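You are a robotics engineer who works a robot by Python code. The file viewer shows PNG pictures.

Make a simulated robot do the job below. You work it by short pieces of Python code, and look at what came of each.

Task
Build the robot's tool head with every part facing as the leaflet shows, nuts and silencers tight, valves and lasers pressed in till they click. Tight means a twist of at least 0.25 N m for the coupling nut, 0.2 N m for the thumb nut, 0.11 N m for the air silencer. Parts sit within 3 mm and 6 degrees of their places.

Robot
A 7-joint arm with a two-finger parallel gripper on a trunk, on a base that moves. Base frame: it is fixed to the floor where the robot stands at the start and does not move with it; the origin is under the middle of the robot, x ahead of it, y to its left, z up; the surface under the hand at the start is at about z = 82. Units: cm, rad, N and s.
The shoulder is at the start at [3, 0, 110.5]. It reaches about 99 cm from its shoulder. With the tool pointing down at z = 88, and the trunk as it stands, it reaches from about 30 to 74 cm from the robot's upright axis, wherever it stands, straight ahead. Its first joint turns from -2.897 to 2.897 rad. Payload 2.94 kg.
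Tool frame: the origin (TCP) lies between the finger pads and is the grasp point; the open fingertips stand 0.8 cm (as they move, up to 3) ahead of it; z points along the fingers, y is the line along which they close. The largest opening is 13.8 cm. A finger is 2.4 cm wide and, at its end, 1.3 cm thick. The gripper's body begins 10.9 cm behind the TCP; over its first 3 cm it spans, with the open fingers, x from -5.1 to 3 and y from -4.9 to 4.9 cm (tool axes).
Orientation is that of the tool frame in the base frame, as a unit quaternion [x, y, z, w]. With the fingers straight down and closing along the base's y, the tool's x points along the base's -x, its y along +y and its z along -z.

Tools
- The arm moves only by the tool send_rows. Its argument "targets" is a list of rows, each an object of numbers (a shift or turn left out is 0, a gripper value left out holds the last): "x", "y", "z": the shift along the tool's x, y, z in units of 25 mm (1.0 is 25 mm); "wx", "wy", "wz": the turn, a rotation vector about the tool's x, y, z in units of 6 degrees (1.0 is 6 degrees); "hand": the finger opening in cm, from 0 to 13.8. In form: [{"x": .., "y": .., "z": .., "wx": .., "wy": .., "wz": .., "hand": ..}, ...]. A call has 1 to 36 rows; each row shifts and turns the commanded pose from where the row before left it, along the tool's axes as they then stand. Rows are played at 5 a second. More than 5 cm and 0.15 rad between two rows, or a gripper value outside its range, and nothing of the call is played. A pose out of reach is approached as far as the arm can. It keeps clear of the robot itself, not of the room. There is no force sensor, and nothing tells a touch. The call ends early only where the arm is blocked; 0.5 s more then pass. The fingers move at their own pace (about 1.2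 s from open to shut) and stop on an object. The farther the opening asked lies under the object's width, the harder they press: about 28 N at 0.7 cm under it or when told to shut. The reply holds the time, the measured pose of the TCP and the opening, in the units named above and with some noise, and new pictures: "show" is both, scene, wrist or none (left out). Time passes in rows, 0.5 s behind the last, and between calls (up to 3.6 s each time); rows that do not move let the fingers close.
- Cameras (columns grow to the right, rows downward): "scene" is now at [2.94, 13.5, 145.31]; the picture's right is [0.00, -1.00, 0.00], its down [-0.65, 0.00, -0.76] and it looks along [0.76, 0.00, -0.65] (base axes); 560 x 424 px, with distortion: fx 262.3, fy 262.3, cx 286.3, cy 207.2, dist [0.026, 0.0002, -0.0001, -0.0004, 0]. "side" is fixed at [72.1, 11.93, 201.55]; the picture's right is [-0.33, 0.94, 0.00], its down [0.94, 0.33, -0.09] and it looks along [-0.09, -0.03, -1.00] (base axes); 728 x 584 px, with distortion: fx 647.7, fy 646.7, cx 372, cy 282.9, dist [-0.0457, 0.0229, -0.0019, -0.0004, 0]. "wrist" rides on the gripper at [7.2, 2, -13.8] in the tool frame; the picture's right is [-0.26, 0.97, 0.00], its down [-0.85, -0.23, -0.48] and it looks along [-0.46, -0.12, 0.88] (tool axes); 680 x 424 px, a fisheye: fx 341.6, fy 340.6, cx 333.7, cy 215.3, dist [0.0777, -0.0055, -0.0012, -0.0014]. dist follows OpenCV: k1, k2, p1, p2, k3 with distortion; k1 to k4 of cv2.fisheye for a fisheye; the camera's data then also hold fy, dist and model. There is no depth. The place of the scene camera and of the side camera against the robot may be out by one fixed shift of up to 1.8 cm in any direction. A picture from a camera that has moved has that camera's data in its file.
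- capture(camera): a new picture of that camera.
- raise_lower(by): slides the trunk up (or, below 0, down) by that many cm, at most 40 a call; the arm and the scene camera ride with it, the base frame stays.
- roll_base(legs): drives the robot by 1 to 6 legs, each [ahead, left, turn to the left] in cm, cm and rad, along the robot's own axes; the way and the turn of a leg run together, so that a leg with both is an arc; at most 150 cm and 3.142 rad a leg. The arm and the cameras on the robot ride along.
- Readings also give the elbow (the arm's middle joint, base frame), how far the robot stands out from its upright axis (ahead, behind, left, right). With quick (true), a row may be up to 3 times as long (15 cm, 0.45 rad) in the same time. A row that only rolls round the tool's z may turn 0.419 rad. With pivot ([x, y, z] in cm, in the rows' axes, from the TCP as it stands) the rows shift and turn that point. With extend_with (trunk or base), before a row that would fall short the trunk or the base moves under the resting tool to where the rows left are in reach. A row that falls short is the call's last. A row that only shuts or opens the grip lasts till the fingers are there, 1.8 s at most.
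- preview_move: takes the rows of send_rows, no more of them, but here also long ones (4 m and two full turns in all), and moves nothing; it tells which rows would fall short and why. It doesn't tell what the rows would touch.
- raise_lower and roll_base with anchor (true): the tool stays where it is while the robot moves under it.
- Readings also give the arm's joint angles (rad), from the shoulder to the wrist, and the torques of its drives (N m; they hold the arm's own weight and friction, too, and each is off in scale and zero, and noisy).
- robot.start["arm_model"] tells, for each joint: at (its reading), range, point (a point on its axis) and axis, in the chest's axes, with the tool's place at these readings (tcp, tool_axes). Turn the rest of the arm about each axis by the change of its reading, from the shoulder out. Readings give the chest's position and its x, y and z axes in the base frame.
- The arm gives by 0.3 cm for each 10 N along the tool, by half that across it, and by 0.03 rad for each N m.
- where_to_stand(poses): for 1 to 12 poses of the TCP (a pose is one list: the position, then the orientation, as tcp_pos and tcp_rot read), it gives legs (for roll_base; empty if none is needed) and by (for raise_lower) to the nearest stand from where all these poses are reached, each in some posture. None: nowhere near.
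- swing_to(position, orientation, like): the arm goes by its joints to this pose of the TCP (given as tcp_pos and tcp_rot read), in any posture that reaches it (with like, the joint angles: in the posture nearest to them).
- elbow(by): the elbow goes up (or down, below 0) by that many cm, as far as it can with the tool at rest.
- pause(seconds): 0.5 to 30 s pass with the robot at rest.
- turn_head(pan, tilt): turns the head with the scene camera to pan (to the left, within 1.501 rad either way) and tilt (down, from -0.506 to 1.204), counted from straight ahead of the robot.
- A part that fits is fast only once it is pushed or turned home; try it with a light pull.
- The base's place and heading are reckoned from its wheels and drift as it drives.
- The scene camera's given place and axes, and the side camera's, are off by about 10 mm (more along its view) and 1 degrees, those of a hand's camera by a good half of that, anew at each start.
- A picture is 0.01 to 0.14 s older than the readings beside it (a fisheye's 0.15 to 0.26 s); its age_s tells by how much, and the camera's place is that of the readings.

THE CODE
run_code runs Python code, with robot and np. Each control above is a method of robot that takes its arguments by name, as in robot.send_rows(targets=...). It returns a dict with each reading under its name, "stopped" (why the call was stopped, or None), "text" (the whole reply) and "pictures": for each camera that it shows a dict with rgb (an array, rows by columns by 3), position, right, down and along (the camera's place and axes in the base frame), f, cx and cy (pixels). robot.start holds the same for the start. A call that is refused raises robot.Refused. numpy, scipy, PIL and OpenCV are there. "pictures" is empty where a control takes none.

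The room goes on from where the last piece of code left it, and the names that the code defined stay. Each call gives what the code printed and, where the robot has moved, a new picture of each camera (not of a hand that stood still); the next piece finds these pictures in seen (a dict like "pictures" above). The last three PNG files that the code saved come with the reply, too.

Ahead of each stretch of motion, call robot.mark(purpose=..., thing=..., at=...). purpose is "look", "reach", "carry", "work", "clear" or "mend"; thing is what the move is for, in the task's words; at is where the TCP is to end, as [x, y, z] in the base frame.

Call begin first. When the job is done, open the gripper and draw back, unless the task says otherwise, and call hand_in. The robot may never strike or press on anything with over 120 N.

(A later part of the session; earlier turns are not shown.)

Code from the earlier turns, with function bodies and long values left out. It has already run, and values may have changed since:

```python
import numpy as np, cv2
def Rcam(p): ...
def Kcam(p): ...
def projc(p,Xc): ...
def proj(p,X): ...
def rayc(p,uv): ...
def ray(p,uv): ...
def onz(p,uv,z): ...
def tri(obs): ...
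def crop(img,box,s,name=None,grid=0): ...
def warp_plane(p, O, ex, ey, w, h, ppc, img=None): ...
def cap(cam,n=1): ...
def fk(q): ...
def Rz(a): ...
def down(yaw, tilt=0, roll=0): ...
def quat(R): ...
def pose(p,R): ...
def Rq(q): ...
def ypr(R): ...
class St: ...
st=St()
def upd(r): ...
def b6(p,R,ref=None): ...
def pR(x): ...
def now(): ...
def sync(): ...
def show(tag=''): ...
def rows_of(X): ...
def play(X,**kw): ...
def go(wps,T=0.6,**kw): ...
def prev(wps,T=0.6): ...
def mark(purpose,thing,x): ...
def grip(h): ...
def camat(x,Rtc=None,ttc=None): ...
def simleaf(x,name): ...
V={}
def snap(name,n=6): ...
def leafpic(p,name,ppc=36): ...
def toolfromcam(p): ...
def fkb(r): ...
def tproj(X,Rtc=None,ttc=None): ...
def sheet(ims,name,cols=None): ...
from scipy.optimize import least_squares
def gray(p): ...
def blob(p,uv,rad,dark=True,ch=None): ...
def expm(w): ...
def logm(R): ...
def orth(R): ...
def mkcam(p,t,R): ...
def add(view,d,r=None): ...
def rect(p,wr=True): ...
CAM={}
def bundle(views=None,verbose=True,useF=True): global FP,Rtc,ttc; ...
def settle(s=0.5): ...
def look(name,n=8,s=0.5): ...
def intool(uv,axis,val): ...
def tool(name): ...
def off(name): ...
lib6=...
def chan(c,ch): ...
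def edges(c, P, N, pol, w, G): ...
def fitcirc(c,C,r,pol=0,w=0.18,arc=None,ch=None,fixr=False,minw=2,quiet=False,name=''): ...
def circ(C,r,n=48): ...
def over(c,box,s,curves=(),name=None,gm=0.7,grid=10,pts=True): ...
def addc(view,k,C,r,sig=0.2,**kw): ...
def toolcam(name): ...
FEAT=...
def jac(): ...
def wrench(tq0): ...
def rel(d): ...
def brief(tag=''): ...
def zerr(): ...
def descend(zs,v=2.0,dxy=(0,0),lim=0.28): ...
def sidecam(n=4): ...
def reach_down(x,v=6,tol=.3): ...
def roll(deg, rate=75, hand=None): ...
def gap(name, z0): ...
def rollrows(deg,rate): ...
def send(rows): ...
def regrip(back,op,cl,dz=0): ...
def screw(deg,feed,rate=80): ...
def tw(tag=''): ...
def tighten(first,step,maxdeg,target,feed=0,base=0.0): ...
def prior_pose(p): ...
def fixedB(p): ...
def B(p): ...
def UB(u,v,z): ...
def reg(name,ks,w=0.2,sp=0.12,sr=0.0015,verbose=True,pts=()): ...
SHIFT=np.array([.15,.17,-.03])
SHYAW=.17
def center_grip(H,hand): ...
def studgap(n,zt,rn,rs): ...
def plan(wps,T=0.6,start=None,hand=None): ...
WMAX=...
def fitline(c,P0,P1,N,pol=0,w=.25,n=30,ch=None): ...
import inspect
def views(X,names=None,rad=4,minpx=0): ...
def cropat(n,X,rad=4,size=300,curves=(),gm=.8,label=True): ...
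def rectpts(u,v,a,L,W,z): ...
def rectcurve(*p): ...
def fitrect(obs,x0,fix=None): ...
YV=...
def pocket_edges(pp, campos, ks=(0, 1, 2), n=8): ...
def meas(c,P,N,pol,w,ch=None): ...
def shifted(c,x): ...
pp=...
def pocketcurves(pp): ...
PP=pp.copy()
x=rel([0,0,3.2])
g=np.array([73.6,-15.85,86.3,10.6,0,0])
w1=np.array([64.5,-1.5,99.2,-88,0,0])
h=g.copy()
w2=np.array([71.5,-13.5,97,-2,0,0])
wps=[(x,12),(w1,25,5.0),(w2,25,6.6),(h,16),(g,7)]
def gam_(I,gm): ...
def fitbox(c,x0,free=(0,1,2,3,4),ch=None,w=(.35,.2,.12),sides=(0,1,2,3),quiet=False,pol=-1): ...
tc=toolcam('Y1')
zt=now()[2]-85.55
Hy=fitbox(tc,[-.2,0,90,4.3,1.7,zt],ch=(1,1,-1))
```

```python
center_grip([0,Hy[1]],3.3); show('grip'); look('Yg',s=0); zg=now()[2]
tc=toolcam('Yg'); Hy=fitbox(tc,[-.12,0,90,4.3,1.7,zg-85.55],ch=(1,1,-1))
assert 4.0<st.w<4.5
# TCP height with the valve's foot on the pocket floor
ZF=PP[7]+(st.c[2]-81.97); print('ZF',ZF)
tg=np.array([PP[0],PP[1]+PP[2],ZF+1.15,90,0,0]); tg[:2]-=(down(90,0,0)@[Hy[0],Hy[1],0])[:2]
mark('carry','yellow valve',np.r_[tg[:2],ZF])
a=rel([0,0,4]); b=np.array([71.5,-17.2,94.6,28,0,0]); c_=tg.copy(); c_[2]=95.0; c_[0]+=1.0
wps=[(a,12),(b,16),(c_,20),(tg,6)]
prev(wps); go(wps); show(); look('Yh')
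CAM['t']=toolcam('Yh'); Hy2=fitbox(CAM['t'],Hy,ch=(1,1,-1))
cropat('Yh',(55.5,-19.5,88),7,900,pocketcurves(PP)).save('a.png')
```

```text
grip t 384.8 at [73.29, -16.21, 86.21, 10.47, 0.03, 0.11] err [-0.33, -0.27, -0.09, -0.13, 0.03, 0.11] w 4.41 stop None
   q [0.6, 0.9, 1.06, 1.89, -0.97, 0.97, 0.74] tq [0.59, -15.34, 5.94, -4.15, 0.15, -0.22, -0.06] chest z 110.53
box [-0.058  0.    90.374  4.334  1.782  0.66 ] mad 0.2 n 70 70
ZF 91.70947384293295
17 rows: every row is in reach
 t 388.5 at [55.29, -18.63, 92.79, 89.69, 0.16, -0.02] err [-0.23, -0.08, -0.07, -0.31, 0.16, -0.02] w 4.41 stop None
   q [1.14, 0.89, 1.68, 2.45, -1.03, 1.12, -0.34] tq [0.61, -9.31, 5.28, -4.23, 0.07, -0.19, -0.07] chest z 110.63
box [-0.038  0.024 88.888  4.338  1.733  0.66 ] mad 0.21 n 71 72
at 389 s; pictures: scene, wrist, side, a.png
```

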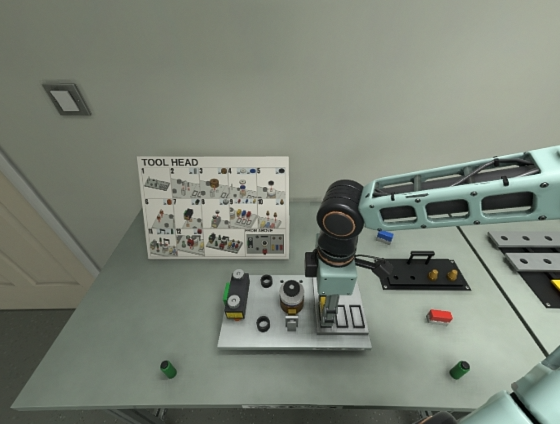

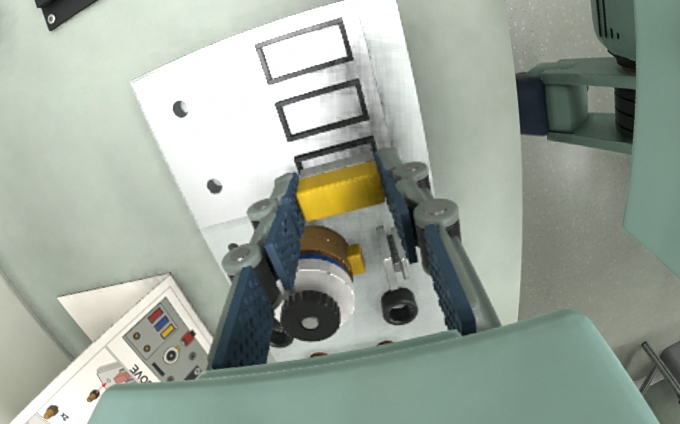

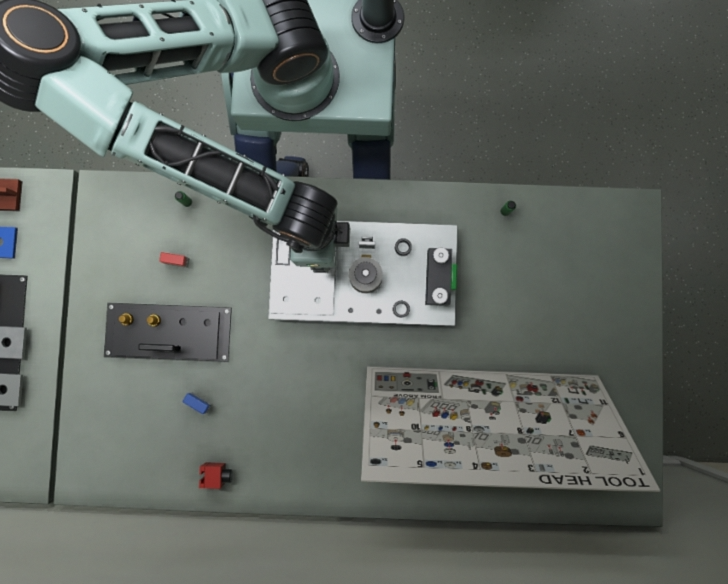

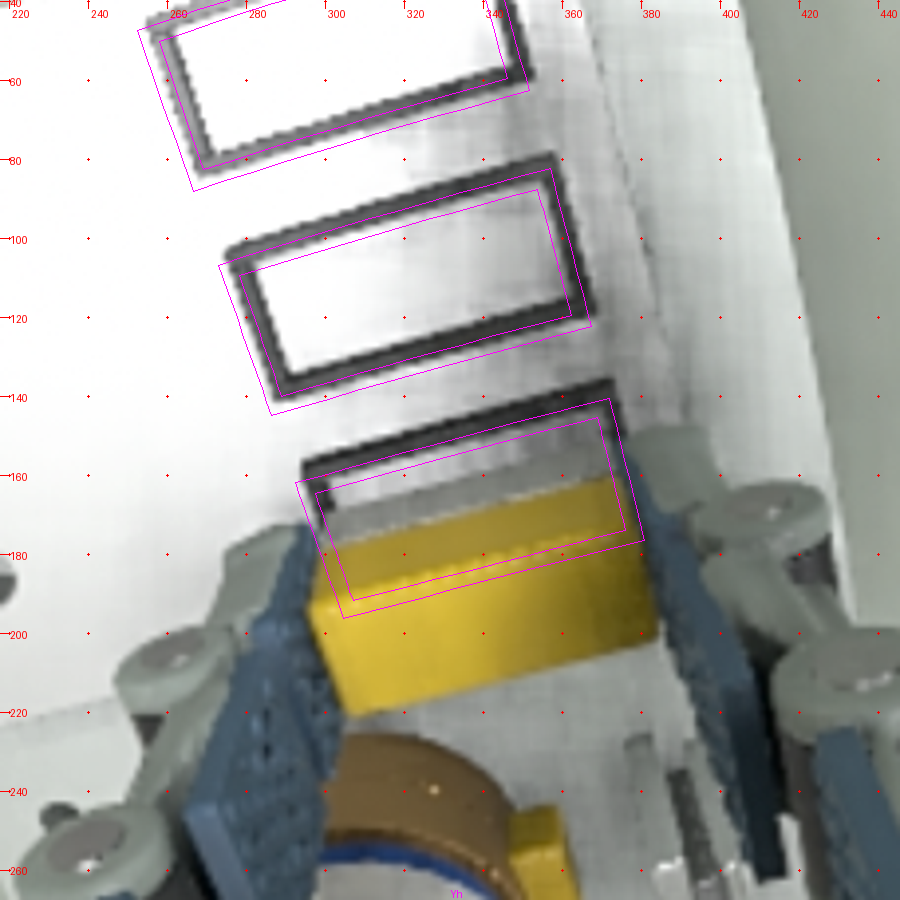

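```python
def regp(name,ks,feats=(),near=None,sp=.12,sr=.0015):
    t0,R0=prior_pose(V[name]); t0=t0+SHIFT; R0=Rz(SHYAW)@R0
    def cam(x):
        R=expm(x[3:])@R0; return mkcam(V[name],t0+x[:3]+R@ttc,R@Rtc)
    x=np.zeros(6)
    for w in (.3,.2,.13):
        c=cam(x); Ps=[]
        if ks: Ps.append(pocket_edges(PP,c['position'],ks))
        if near is not None:
            P,N,pol=pocket_edges(PP,c['position'],(near,)); m=(N[:,1]<-.5); Ps.append((P[m],N[m],pol[m]))
        P,N,pol=[np.concatenate([p[i] for p in Ps]) for i in range(3)]
        uv,nn,s=meas(c,P,N,pol,w); X=[];U=[]
        for k in feats:
            f=FEAT[k]; C,r=fitcirc(c,f[0],f[1],pol=f[2],w=min(w,.2),quiet=True,**(f[3] if len(f)>3 else {})); X.append(f[0]);U.append(proj(c,C)[0])
        def res(x):
            cc=cam(x); o=[x[:3]/[sp,sp,.07],x[3:]/sr,((proj(cc,P)-uv)*nn).sum(1)*(s>8)/.6]
            if feats: o.append(((proj(cc,X)-U)/.3).ravel())
            return np.concatenate(o)
        q=least_squares(res,x,loss='soft_l1',f_scale=1); x=q.x
    CAM[name]=cam(x); t,R=tool(name)
    print('regp',name,'d',x[:3].round(2),np.degrees(x[3:]).round(2),'mad px',(np.median(abs(q.fun[6:6+len(P)]))*.6).round(2),'feat',(q.fun[6+len(P):]*.3).round(1),'\n   tool',t.round(3),ypr(R).round(2),'off',off(name).round(2))
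    return t,R
t,R=regp('Yh',(1,2),('sL','sR'),near=0)
tc=toolcam('Yh'); zt=.70
def valve_lines(tc,zt,x0,ch):
    a=fitline(tc,[x0-.87,-1.5,zt],[x0-.87,1.5,zt],[-1,0,0],0,.25,ch=ch)
    b=fitline(tc,[x0+.87,-1.6,zt+2.0],[x0+.87,1.6,zt+2.0],[1,0,0],0,.25,ch=ch)
    c=fitline(tc,[x0+.9,-1.6,zt+3.58],[x0+.9,1.6,zt+3.58],[1,0,0],0,.2)
    print('far top',(x0-.87-a).round(3),'colour foot',(x0+.87+b).round(3),'base foot',(x0+.9+c).round(3))
for n in ('Y1','Yg','Yh'): 
    tc=toolcam(n); valve_lines(tc,zt+(.05 if n=='Y1' else 0),-.06,(1,1,-2))
CAM['t']=tc
sheet([over(tc,(285,135,395,230),7,[rectcurve(-.06,0,90,4.4,1.8,zt+3.58),rectcurve(-.06,0,90,4.32,1.72,zt)],gm=1,grid=10),cropat('Yh',(55.5,-19.5,88),4.5,665,pocketcurves(PP))],'a.png')
```

```text
regp Yh d [-0.04 -0.04  0.08] [0.03 0.03 0.02] mad px 0.23 feat [0.2 0.4 0.5 0. ] 
   tool [ 55.487 -18.45   92.862] [89.87  0.19 -0.01] off [-0.03  0.1   0.   -0.13  0.19 -0.01]
far top [-0.973 -0.986] colour foot [0.696 0.7  ] base foot [0.676 0.719]
far top [-0.96 -0.97] colour foot [0.699 0.702] base foot [0.685 0.681]
far top [-0.971 -0.956] colour foot [0.703 0.701] base foot [0.712 0.719]
at 389 s; pictures: a.png
```

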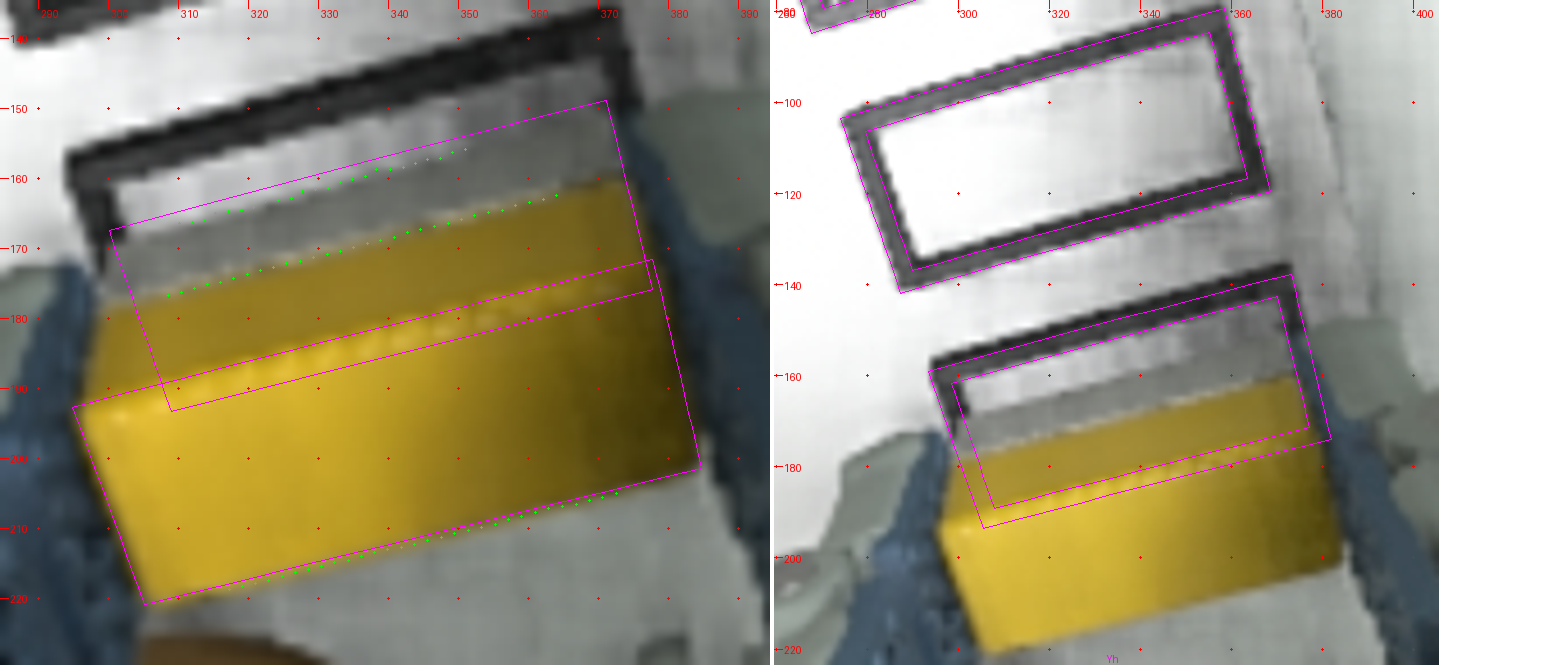

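```python
TQ0=st.tq.copy()
HV=np.array([-.18,0,4.29])
def footerr(t,R,H,target): 
    f=t+R@H; print('foot',f.round(3),'need',(np.array(target)-f[:2]).round(3)); return np.array(target)-f[:2]
d=footerr(t,R,HV,(PP[0],PP[1]+PP[2]))
descend([92.45],dxy=d); look('Yi'); t,R=regp('Yi',(1,2),('sL','sR'),near=0); d=footerr(t,R,HV,(PP[0],PP[1]+PP[2]))
valve_lines(toolcam('Yi'),.70,-.06,(1,1,-2))
cropat('Yi',(55.5,-19.5,88),4.5,665,pocketcurves(PP)).save('a.png')
```

```text
foot [ 55.489 -18.256  88.573] need [ 0.031 -0.233]
z92.45 at [55.22, -18.83, 92.5, 89.69] err [-0.33, -0.05, 0.05, -0.31, 0.16, -0.02] w 4.41 F [1.2, -1.1, -0.1, 0.5, 0.5, 0.2] tq7 -0.04 
regp Yi d [-0.03 -0.08 -0.05] [0.03 0.02 0.04] mad px 0.18 feat [0.2 0.4 0.8 0. ] 
   tool [ 55.41  -18.735  92.423] [89.86  0.24  0.08] off [-0.14  0.04 -0.03 -0.14  0.24  0.08]
foot [ 55.404 -18.537  88.134] need [0.116 0.049]
far top [-0.969 -0.954] colour foot [0.7   0.699] base foot [0.844 0.721]
at 390 s; pictures: scene, wrist, side, a.png
```

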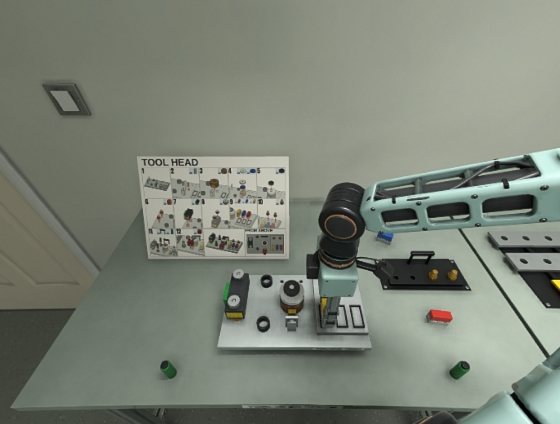

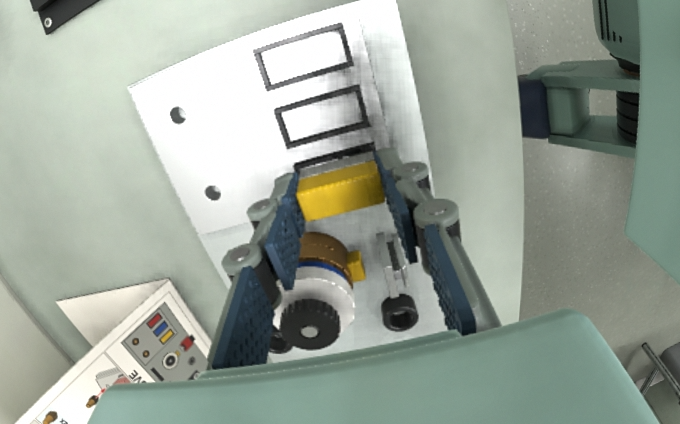

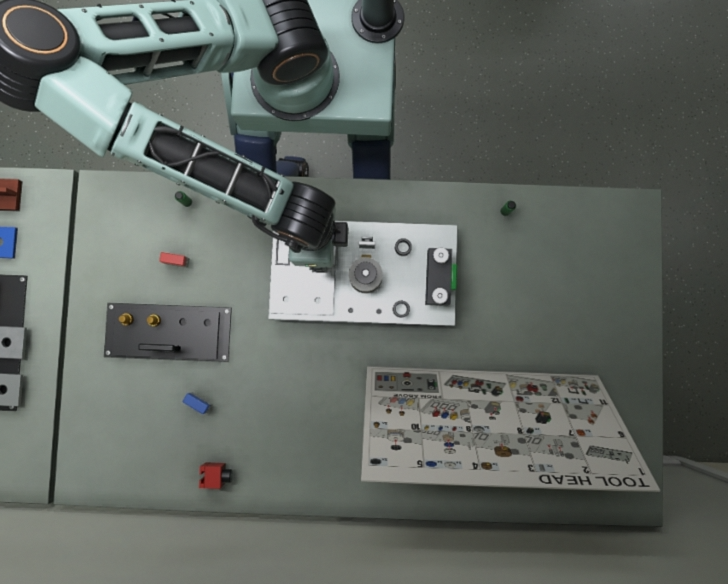

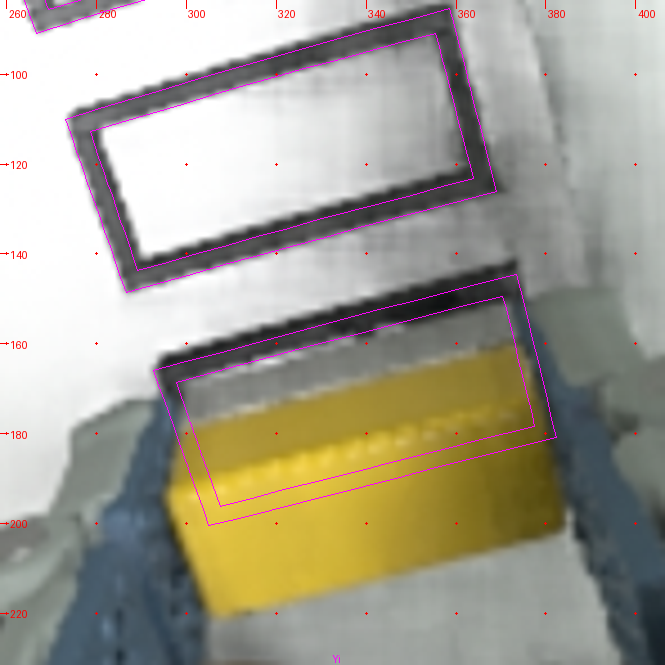

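```python
TQ0=st.tq.copy()
x=rel([.13,.05,-.03]); y=x.copy(); y[2]=91.8
go([(x,1.0),(y,1.5)],T=.2); brief('in')
look('Yk',s=0); t,R=regp('Yk',(1,2),('sL','sR')); d=footerr(t,R,HV,(PP[0],PP[1]+PP[2]))
valve_lines(toolcam('Yk'),.70,-.06,(1,1,-2))
cropat('Yk',(55.5,-19.5,88),4.5,665,pocketcurves(PP)).save('a.png')
```

```text
in at [55.41, -18.9, 91.85, 89.69] err [-0.28, -0.17, 0.05, -0.31, 0.32, -0.05] w 4.41 F [1.5, 0.1, 4.5, 0.2, 0.8, 0.2] tq7 -0.02 
regp Yk d [-0.12  0.04  0.14] [0.02 0.03 0.03] mad px 0.27 feat [ 0.3  0.6  0.5 -0. ] 
   tool [ 55.532 -18.703  91.934] [89.88  0.32  0.04] off [-0.15  0.03  0.13 -0.12  0.32  0.04]
foot [ 55.53  -18.5    87.645] need [-0.01   0.011]
far top [-0.967 -0.954] colour foot [0.698 0.7  ] base foot [0.686 0.691]
at 392 s; pictures: scene, wrist, side, a.png
```

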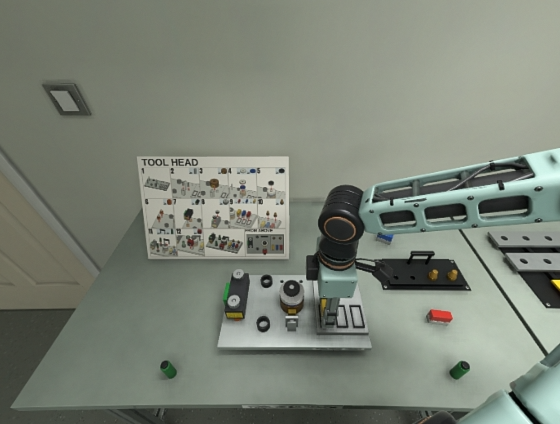

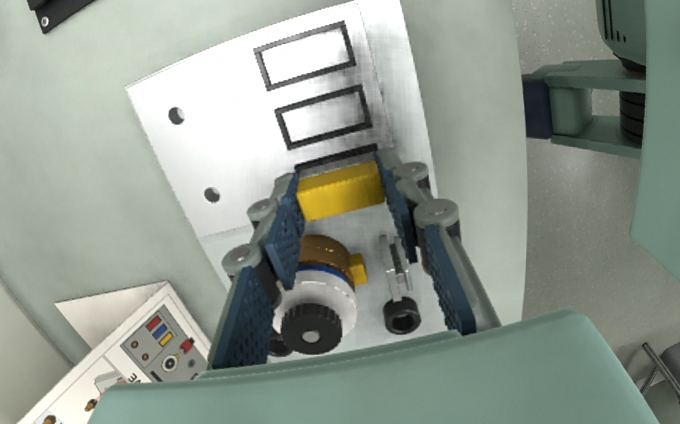

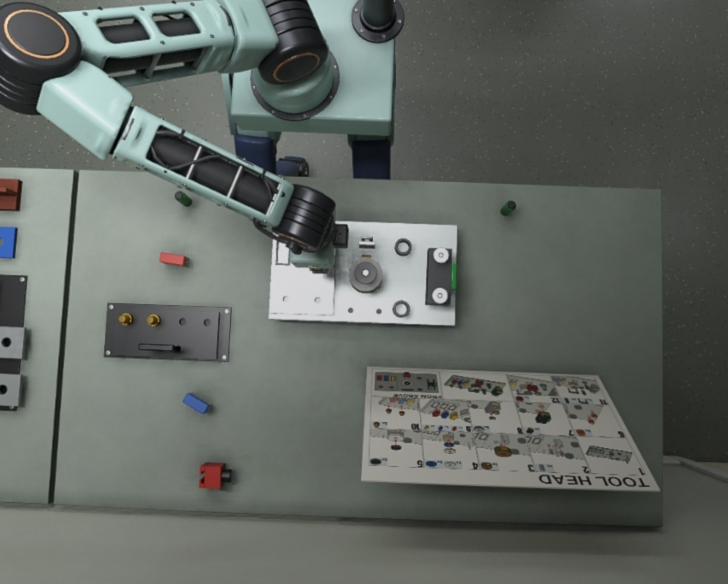

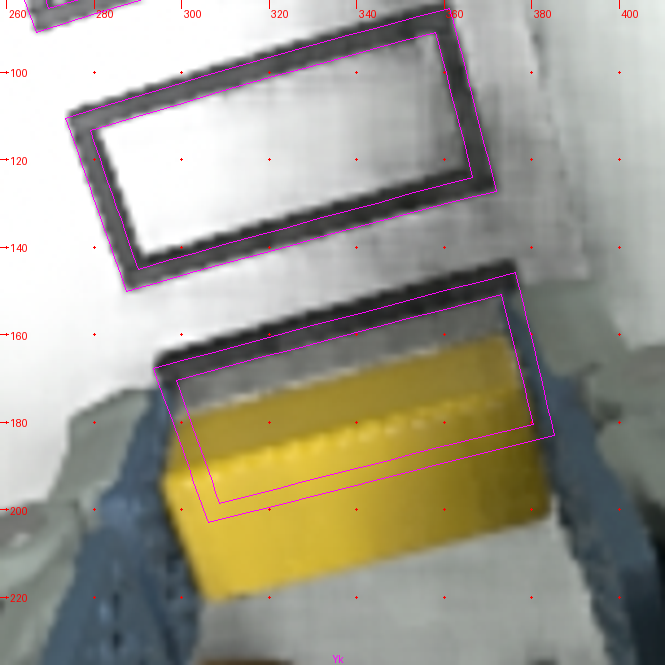

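```python
mark('work','yellow valve',np.r_[st.c[:2],91.65])
for z in (91.4,91.05):
    x=st.c.copy(); x[2]=z; go([(x,1.5)],T=.2); brief(f'z{z}')
look('Yl',s=0); t,R=regp('Yl',(1,2),('sL','sR')); d=footerr(t,R,HV,(PP[0],PP[1]+PP[2]))
valve_lines(toolcam('Yl'),.70,-.06,(1,1,-2))
cropat('Yl',(55.5,-19.5,88),4.5,665,pocketcurves(PP)).save('a.png')
```

```text
z91.4 at [55.34, -18.85, 91.71, 89.69] err [-0.34, -0.12, 0.31, -0.31, 0.25, 0.04] w 4.41 F [-2.1, -2.1, 15.2, 0.3, 0.6, 0.1] tq7 -0.04 
z91.05 at [55.34, -18.85, 91.7, 89.69] err [-0.34, -0.12, 0.65, -0.31, 0.25, 0.04] w 4.41 F [-4.8, -4.2, 22.9, 0.7, -0.1, 0.1] tq7 -0.06 
regp Yl d [-0.06 -0.03  0.04] [0.02 0.03 0.07] mad px 0.22 feat [0.3 0.4 0.7 0. ] 
   tool [ 55.486 -18.666  91.728] [89.88  0.24  0.06] off [-0.2   0.06  0.68 -0.12  0.24  0.06]
foot [ 55.481 -18.468  87.438] need [ 0.039 -0.02 ]
far top [-0.968 -0.962] colour foot [0.697 0.694] base foot [1.075 0.62 ]
at 393 s; pictures: scene, wrist, side, a.png
```

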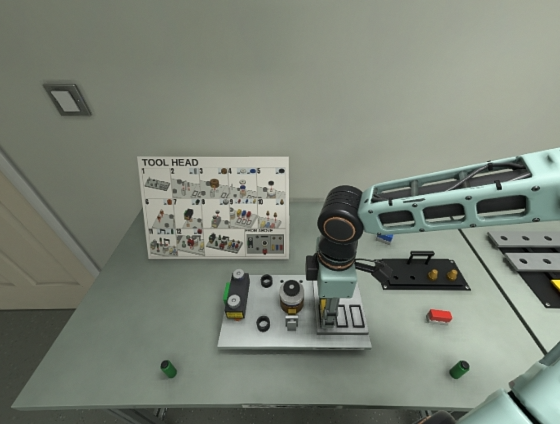

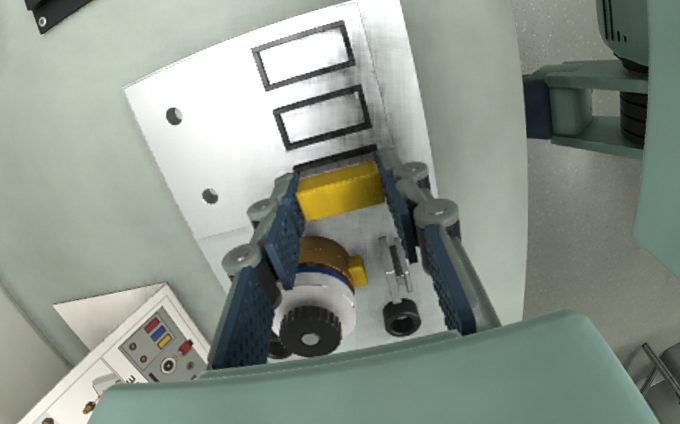

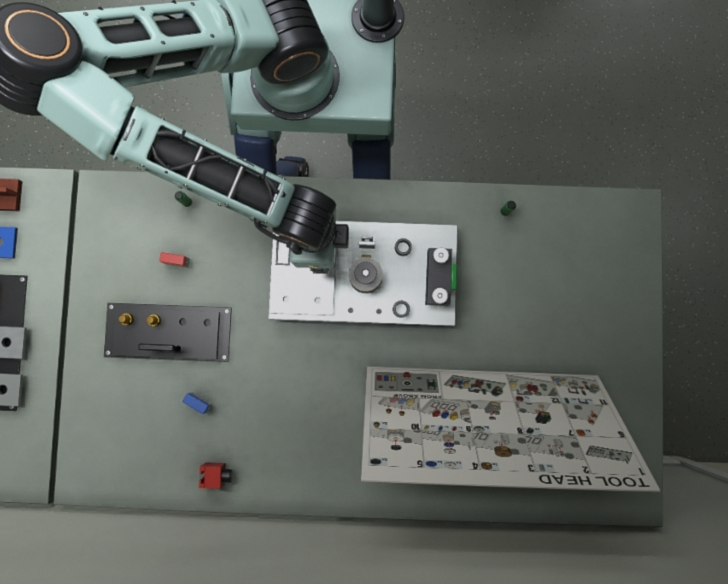

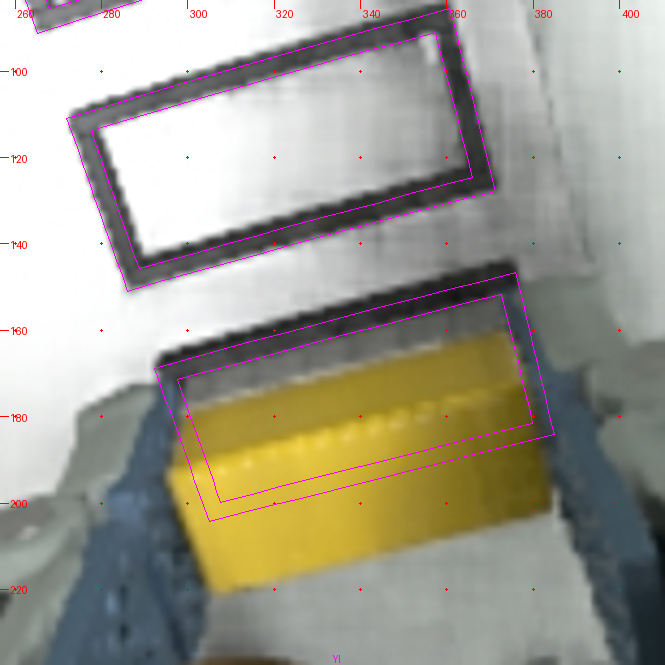

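```python
x=st.c.copy(); x[2]=91.95; go([(x,2)],T=.2); brief('pull')
look('Ym',s=0); t,R=regp('Ym',(1,2),('sL','sR')); d=footerr(t,R,HV,(PP[0],PP[1]+PP[2]))
valve_lines(toolcam('Ym'),.70,-.06,(1,1,-2))
```

```text
pull at [55.35, -18.85, 91.71, 89.69] err [-0.33, -0.12, -0.24, -0.31, 0.25, 0.04] w 4.41 F [-0.9, 2.2, -6.9, -0.3, 0.5, 0.1] tq7 -0.12 
regp Ym d [-0.07 -0.02  0.04] [0.02 0.03 0.07] mad px 0.24 feat [0.2 0.4 0.7 0. ] 
   tool [ 55.487 -18.667  91.734] [89.87  0.26  0.08] off [-0.19  0.06 -0.22 -0.13  0.26  0.08]
foot [ 55.482 -18.468  87.445] need [ 0.038 -0.021]
far top [-0.967 -0.965] colour foot [0.7   0.695] base foot [1.019 0.625]
at 394 s; pictures: scene, wrist, side
```

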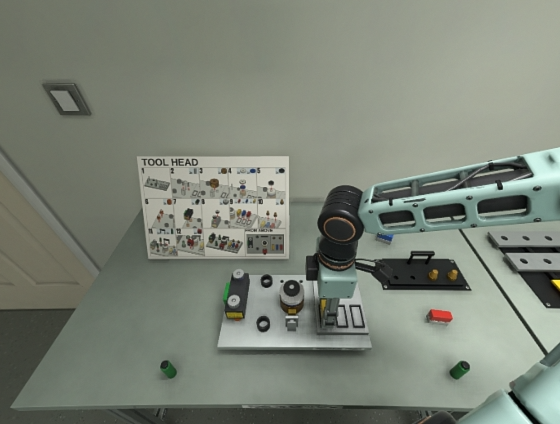

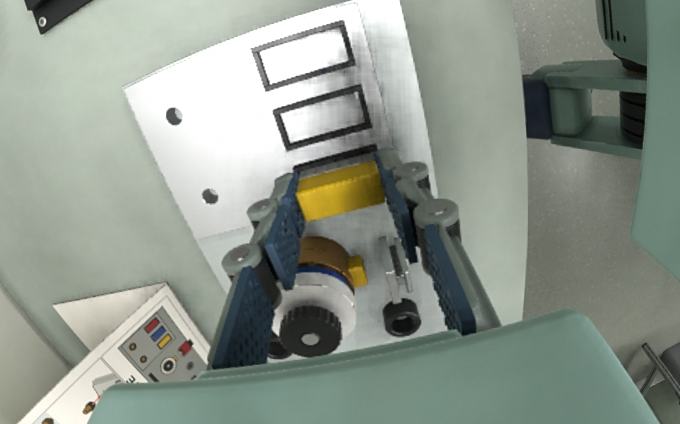

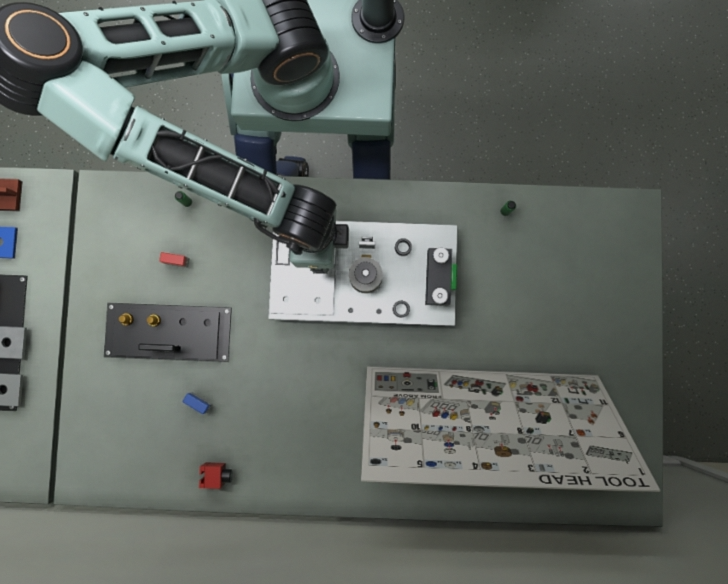

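```python
x=st.c.copy(); x[2]=91.72; up=x.copy(); up[2]=95.2
mark('clear','yellow valve',up)
send([{'z':(st.c[2]-91.72)/2.5,'hand':5.6}])
G=np.array([82.95,-40.0,86.3,151.7,0,0]); hh=G.copy(); hh[2]=90.5
w1=np.array([58,-20.5,96.3,96,0,0]); w2=np.array([79.5,-37.5,94.5,146,0,0])
wps=[(up,12),(w1,25,6.0),(w2,28,6.6),(hh,16),(G,7)]
prev(wps)
mark('reach','blue valve',G)
go(wps); show(); look('V1')
tc=toolcam('V1'); zt=now()[2]-85.42
Hb=fitbox(tc,[-.1,0,90,4.4,1.8,zt],ch=(-1,0,1))
CAM['t']=tc; cropat('t',(0,0,zt+1),4.5,600,[rectcurve(*Hb)]).save('a.png')
```

```text
17 rows: every row is in reach
 t 398.5 at [82.59, -40.32, 86.07, 151.45, -0.0, 0.0] err [-0.36, -0.32, -0.23, -0.25, -0.0, 0.0] w 6.52 stop None
   q [0.97, 1.38, 1.42, 1.44, -1.35, 1.45, -2.21] tq [0.95, -19.34, 8.93, -1.57, 0.01, -0.31, -0.02] chest z 110.36
box [ 0.243  0.084 89.783  4.36   1.815  0.68 ] mad 0.09 n 72 72
at 399 s; pictures: scene, wrist, side, a.png
```

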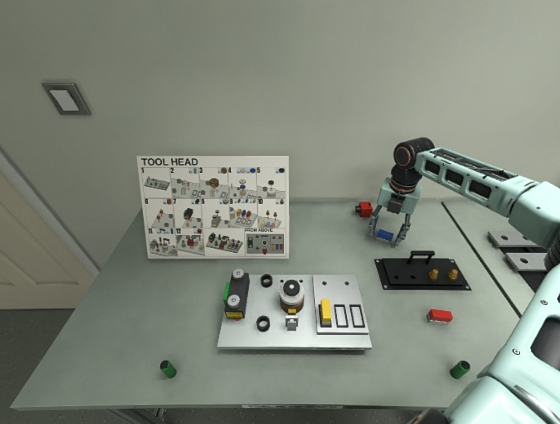

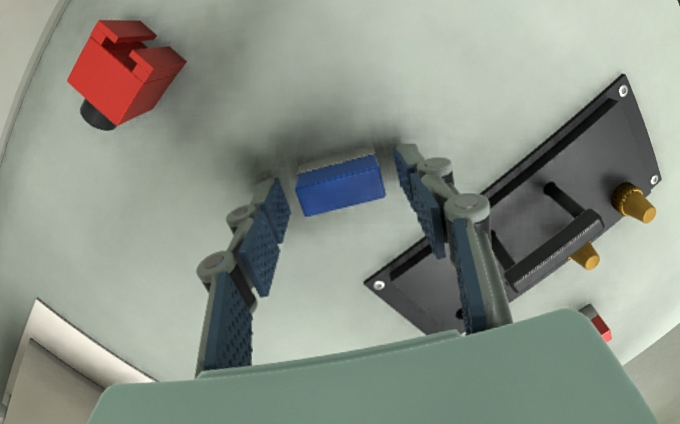

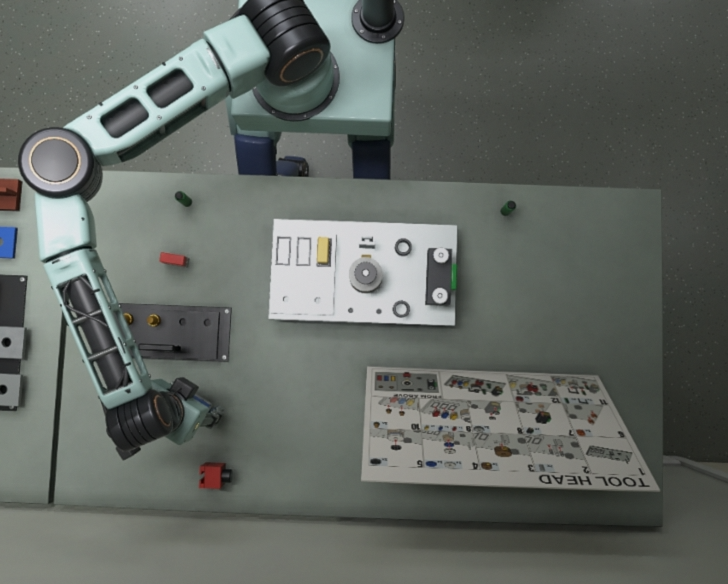

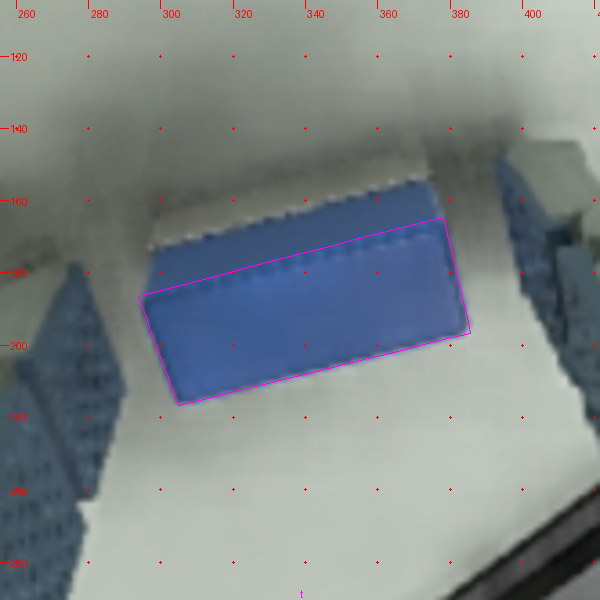

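```python
print(st.r['elbow'])
center_grip([Hb[0]*.8,Hb[1]],3.3); show('grip'); look('Vg',s=0); zg=now()[2]
assert 4.2<st.w<4.6
def valve_x(name,zf,ch):
    # centre of the valve along the tool's x from its far top edge and near colour edge (as for the yellow one)
    tc=toolcam(name); zt=zf-3.59
    b0=fitbox(tc,[0,0,90,4.4,1.8,zt+.2],free=(0,1,2),ch=ch,quiet=True,w=(.45,.25,.15)); x0=b0[0]
    a=fitline(tc,[x0-.87,-1.5,zt],[x0-.87,1.5,zt],[-1,0,0],0,.3,ch=ch); b=fitline(tc,[x0+.83,-1.6,zt+2.0],[x0+.83,1.6,zt+2.0],[1,0,0],0,.25,ch=ch)
    fa=x0-.87-a; nb=x0+.83+b; xc=(fa.mean()+nb.mean())/2-.047
    print(name,'far',fa.round(3),'near',nb.round(3),'span',round(nb.mean()-fa.mean(),3),'xc',round(xc,3),'y',round(b0[1],3)); return xc
valve_x('Yh',4.29,(1,1,-2))
zf=zg-.04-81.97; print('zf',zf)
xc=valve_x('Vg',zf,(-1,0,1)); HV=np.array([xc,0,zf])
ZF=PP[7]+zf+.04
tg=np.array([PP[0]+.13,PP[1]-.05,ZF+1.05,90,0,0]); tg[:2]-=(down(90,0,0)@[xc,0,0])[:2]
mark('carry','blue valve',np.r_[tg[:2],ZF])
a=rel([0,0,4]); b=np.array([79,-37,94.6,143,0,0]); c_=tg.copy(); c_[2]=96.5; c_[0]+=1.0; c_[1]-=1.0
wps=[(a,12),(b,18),(c_,25),(tg+[0,0,2.4,0,0,0],10),(tg,5)]
prev(wps); go(wps); show(); look('Vh')
t,R=regp('Vh',(2,),('sL','sR'),near=1); HV[0]=valve_x('Vh',zf,(-1,0,1)); d=footerr(t,R,HV,(PP[0],PP[1]))
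cropat('Vh',(55.5,-23,88),5.5,665,pocketcurves(PP)).save('a.png')
```

```text
[62.79, -34.57, 116.79]
grip t 399.9 at [82.75, -40.33, 86.09, 151.34, -0.0, 0.0] err [-0.33, -0.17, -0.21, -0.36, -0.0, 0.0] w 4.43 stop None
   q [0.97, 1.38, 1.42, 1.43, -1.35, 1.45, -2.22] tq [1.0, -20.31, 8.59, -1.53, 0.06, -0.26, -0.05] chest z 110.36
Yh far [-0.971 -0.956] near [0.703 0.701] span 1.666 xc -0.177 y -0.01
zf 4.079999999999984
Vg far [-0.795 -0.785] near [0.88  0.897] span 1.679 xc 0.002 y 0.02
17 rows: every row is in reach
 t 403.7 at [55.39, -22.27, 92.43, 89.85, -0.14, 0.18] err [-0.26, -0.13, -0.12, -0.15, -0.14, 0.18] w 4.43 stop None
   q [1.26, 0.92, 1.69, 2.46, -1.04, 1.15, -0.45] tq [1.07, -8.7, 5.37, -4.05, 0.05, -0.24, -0.06] chest z 110.39
regp Vh d [-0.08 -0.02  0.03] [0.03 0.   0.13] mad px 0.25 feat [0.1 0.3 0.4 0.2] 
   tool [ 55.573 -22.086  92.486] [90.14 -0.09  0.2 ] off [-0.08  0.06 -0.06  0.14 -0.09  0.2 ]
Vh far [-1.103 -1.112] near [0.857 0.877] span 1.974 xc -0.167 y -0.018
foot [ 55.558 -21.925  88.406] need [-0.038 -0.17 ]
at 404 s; pictures: scene, wrist, side, a.png
```

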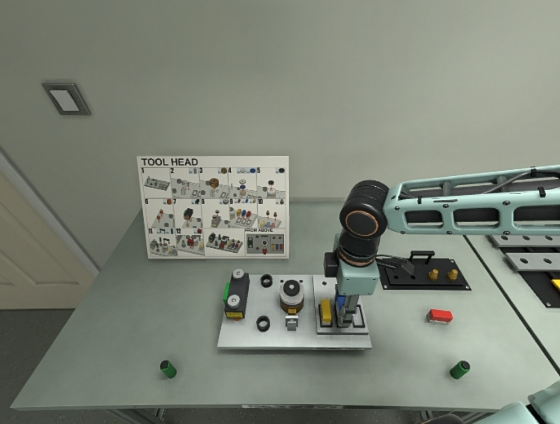

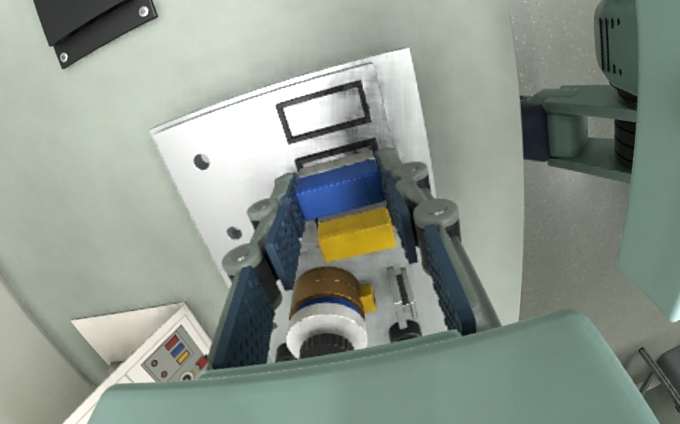

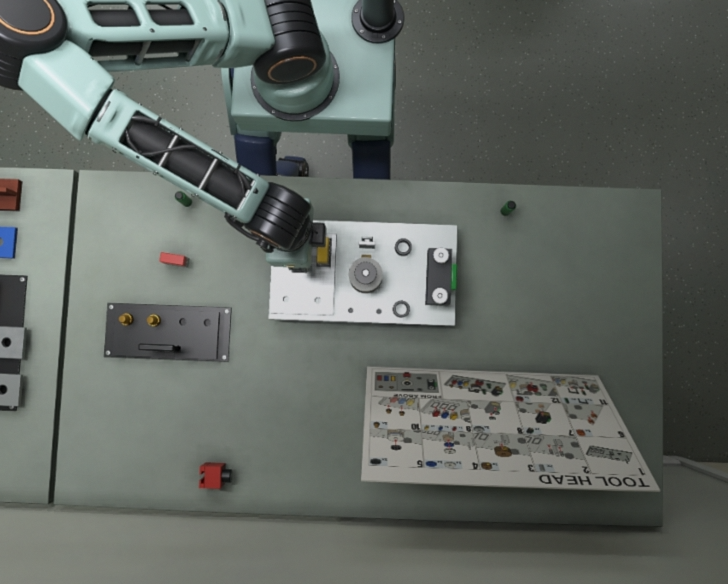

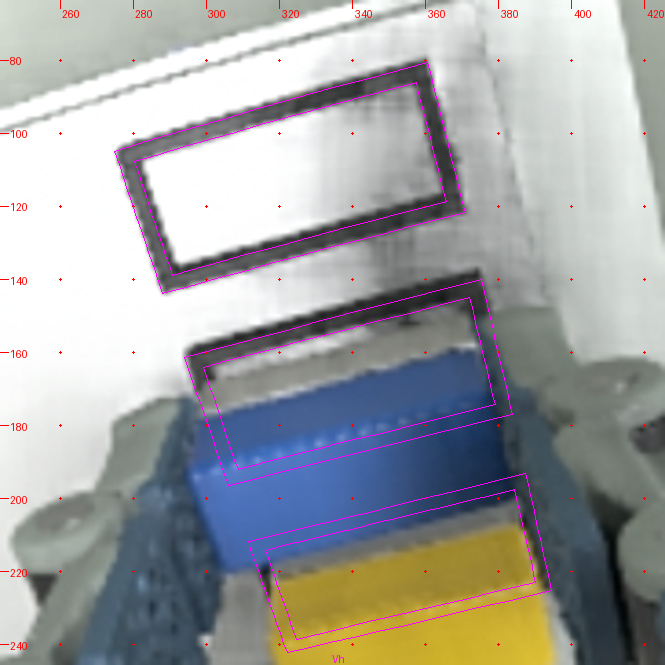

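```python
HV[0]=-0.01; d=footerr(t,R,HV,(PP[0],PP[1])); TQ0=st.tq.copy()
zfl=87.44+HV[2]
descend([zfl+.12],v=1.5,dxy=d+[.06,.03])
look('Vk',s=0); t,R=regp('Vk',(2,),('sL','sR')); d=footerr(t,R,HV,(PP[0],PP[1]))
def press_pull(thing,zfl,dp=.65,pull=.27):
    mark('work',thing,np.r_[st.c[:2],zfl])
    x=st.c.copy(); x[2]=zfl-dp; go([(x,1.8)],T=.2); brief('press'); z0=now()[2]
    x=st.c.copy(); x[2]=z0+pull; go([(x,2)],T=.2); brief('pull'); print('moved by',round(now()[2]-z0,3)); return z0
if (t+R@HV)[2]<87.8:
    z0=press_pull('blue valve',zfl-.02)
    look('Vl',s=0); t,R=regp('Vl',(2,),('sL','sR')); d=footerr(t,R,HV,(PP[0],PP[1])); valve_x('Vl',zf,(-1,0,1))
    cropat('Vl',(55.5,-23,88),5.5,665,pocketcurves(PP)).save('a.png')
```

```text
foot [ 55.559 -22.083  88.406] need [-0.039 -0.013]
z91.63999999999999 at [55.37, -22.22, 91.51, 89.85] err [-0.3, -0.09, -0.13, -0.15, -0.14, 0.18] w 4.43 F [-3.3, -4.1, 5.4, 1.0, -0.7, 0.1] tq7 -0.01 
regp Vk d [-0.11 -0.04  0.11] [ 0.02 -0.01  0.14] mad px 0.2 feat [0.1 0.5 0.2 0.2] 
   tool [ 55.562 -22.081  91.737] [90.17 -0.09  0.16] off [-0.11  0.05  0.1   0.17 -0.09  0.16]
foot [ 55.551 -22.077  87.657] need [-0.031 -0.019]
press at [55.37, -22.21, 91.57, 89.85] err [-0.3, -0.08, 0.72, -0.15, -0.07, 0.09] w 4.43 F [-5.4, -5.0, 28.5, 1.1, -0.3, 0.2] tq7 -0.03 
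pull at [55.37, -22.21, 91.57, 89.85] err [-0.3, -0.08, -0.27, -0.15, -0.07, 0.09] w 4.43 F [-1.0, -0.2, -4.0, 0.3, 0.3, 0.1] tq7 -0.11 
moved by 0.0
regp Vl d [-0.06 -0.06  0.03] [ 0.02 -0.01  0.2 ] mad px 0.19 feat [0.1 0.4 0.3 0.2] 
   tool [ 55.496 -22.111  91.572] [90.14 -0.03  0.1 ] off [-0.18  0.02 -0.27  0.14 -0.03  0.1 ]
foot [ 55.489 -22.103  87.492] need [0.031 0.007]
Vl far [-0.818 -0.786] near [0.847 0.88 ] span 1.665 xc -0.016 y -0.003
at 407 s; pictures: scene, wrist, side, a.png
```

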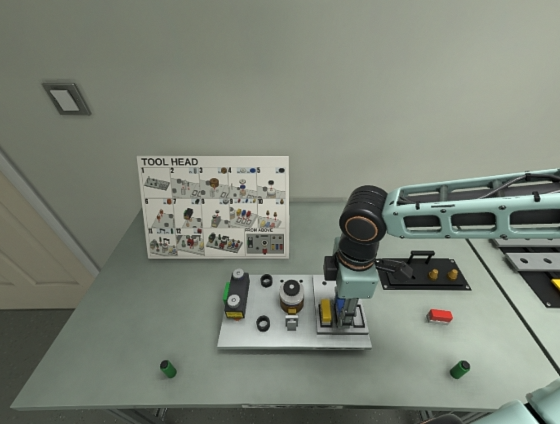

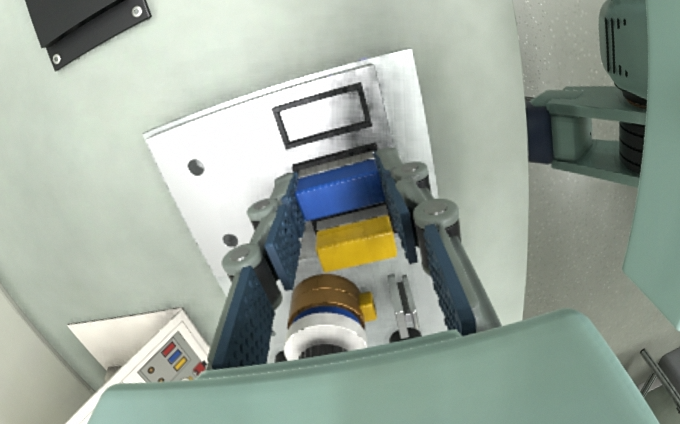

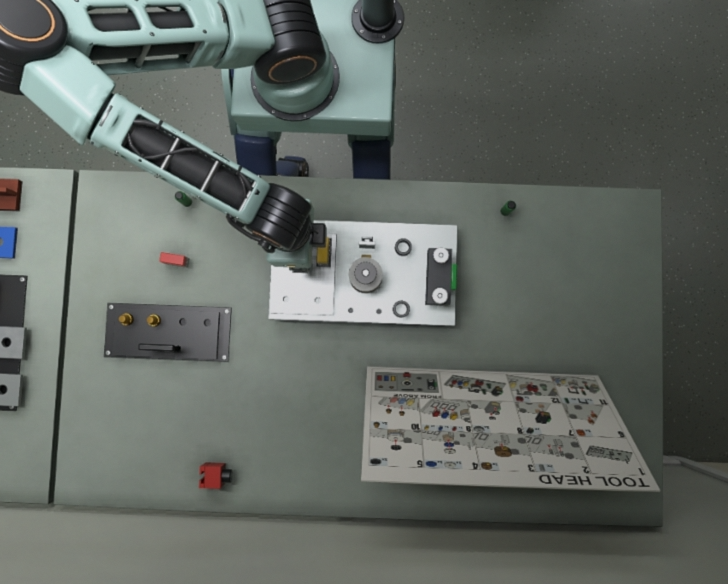

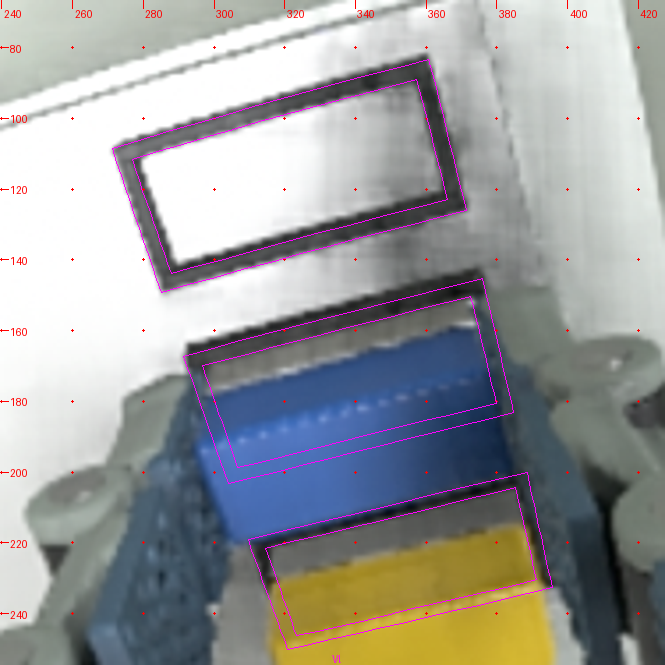

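```python
send([{'z':-.15/2.5}]); brief('pull2'); dz=now()[2]-z0; print(dz)
assert dz<0.1
x=st.c.copy(); x[2]=z0; up=x.copy(); up[2]=95.0
mark('clear','blue valve',up)
send([{'z':(st.c[2]-z0)/2.5,'hand':5.6}])
G=np.array([57.6,-45.85,86.35,-7,0,0]); hh=G.copy(); hh[2]=90.5
G2=G.copy(); G2[3]=173
for yaw in (173,-7):
    G[3]=yaw; hh[3]=yaw; f=lambda a:90+(yaw-90)*a
    w1=np.array([55.8,-25,96.0,f(.12),0,0]); w2=np.array([57.3,-43.5,94.5,f(.9),0,0])
    wps=[(up,12),(w1,25,6.0),(w2,28,6.6),(hh.copy(),16),(G.copy(),7)]
    prev(wps)
print(st.q, st.r['elbow'])
```

```text
pull2 at [55.44, -22.14, 91.93, 89.95] err [-0.23, -0.01, -0.06, -0.05, -0.2, 0.28] w 4.43 F [-4.5, -1.8, 2.1, 0.6, -0.7, 0.0] tq7 -0.09 
0.36000000000001364
Traceback (most recent call last):
  File "code109", line 2, in <module>
    assert dz<0.1
           ^^^^^^
AssertionError
at 408 s; pictures: scene, wrist, side
```

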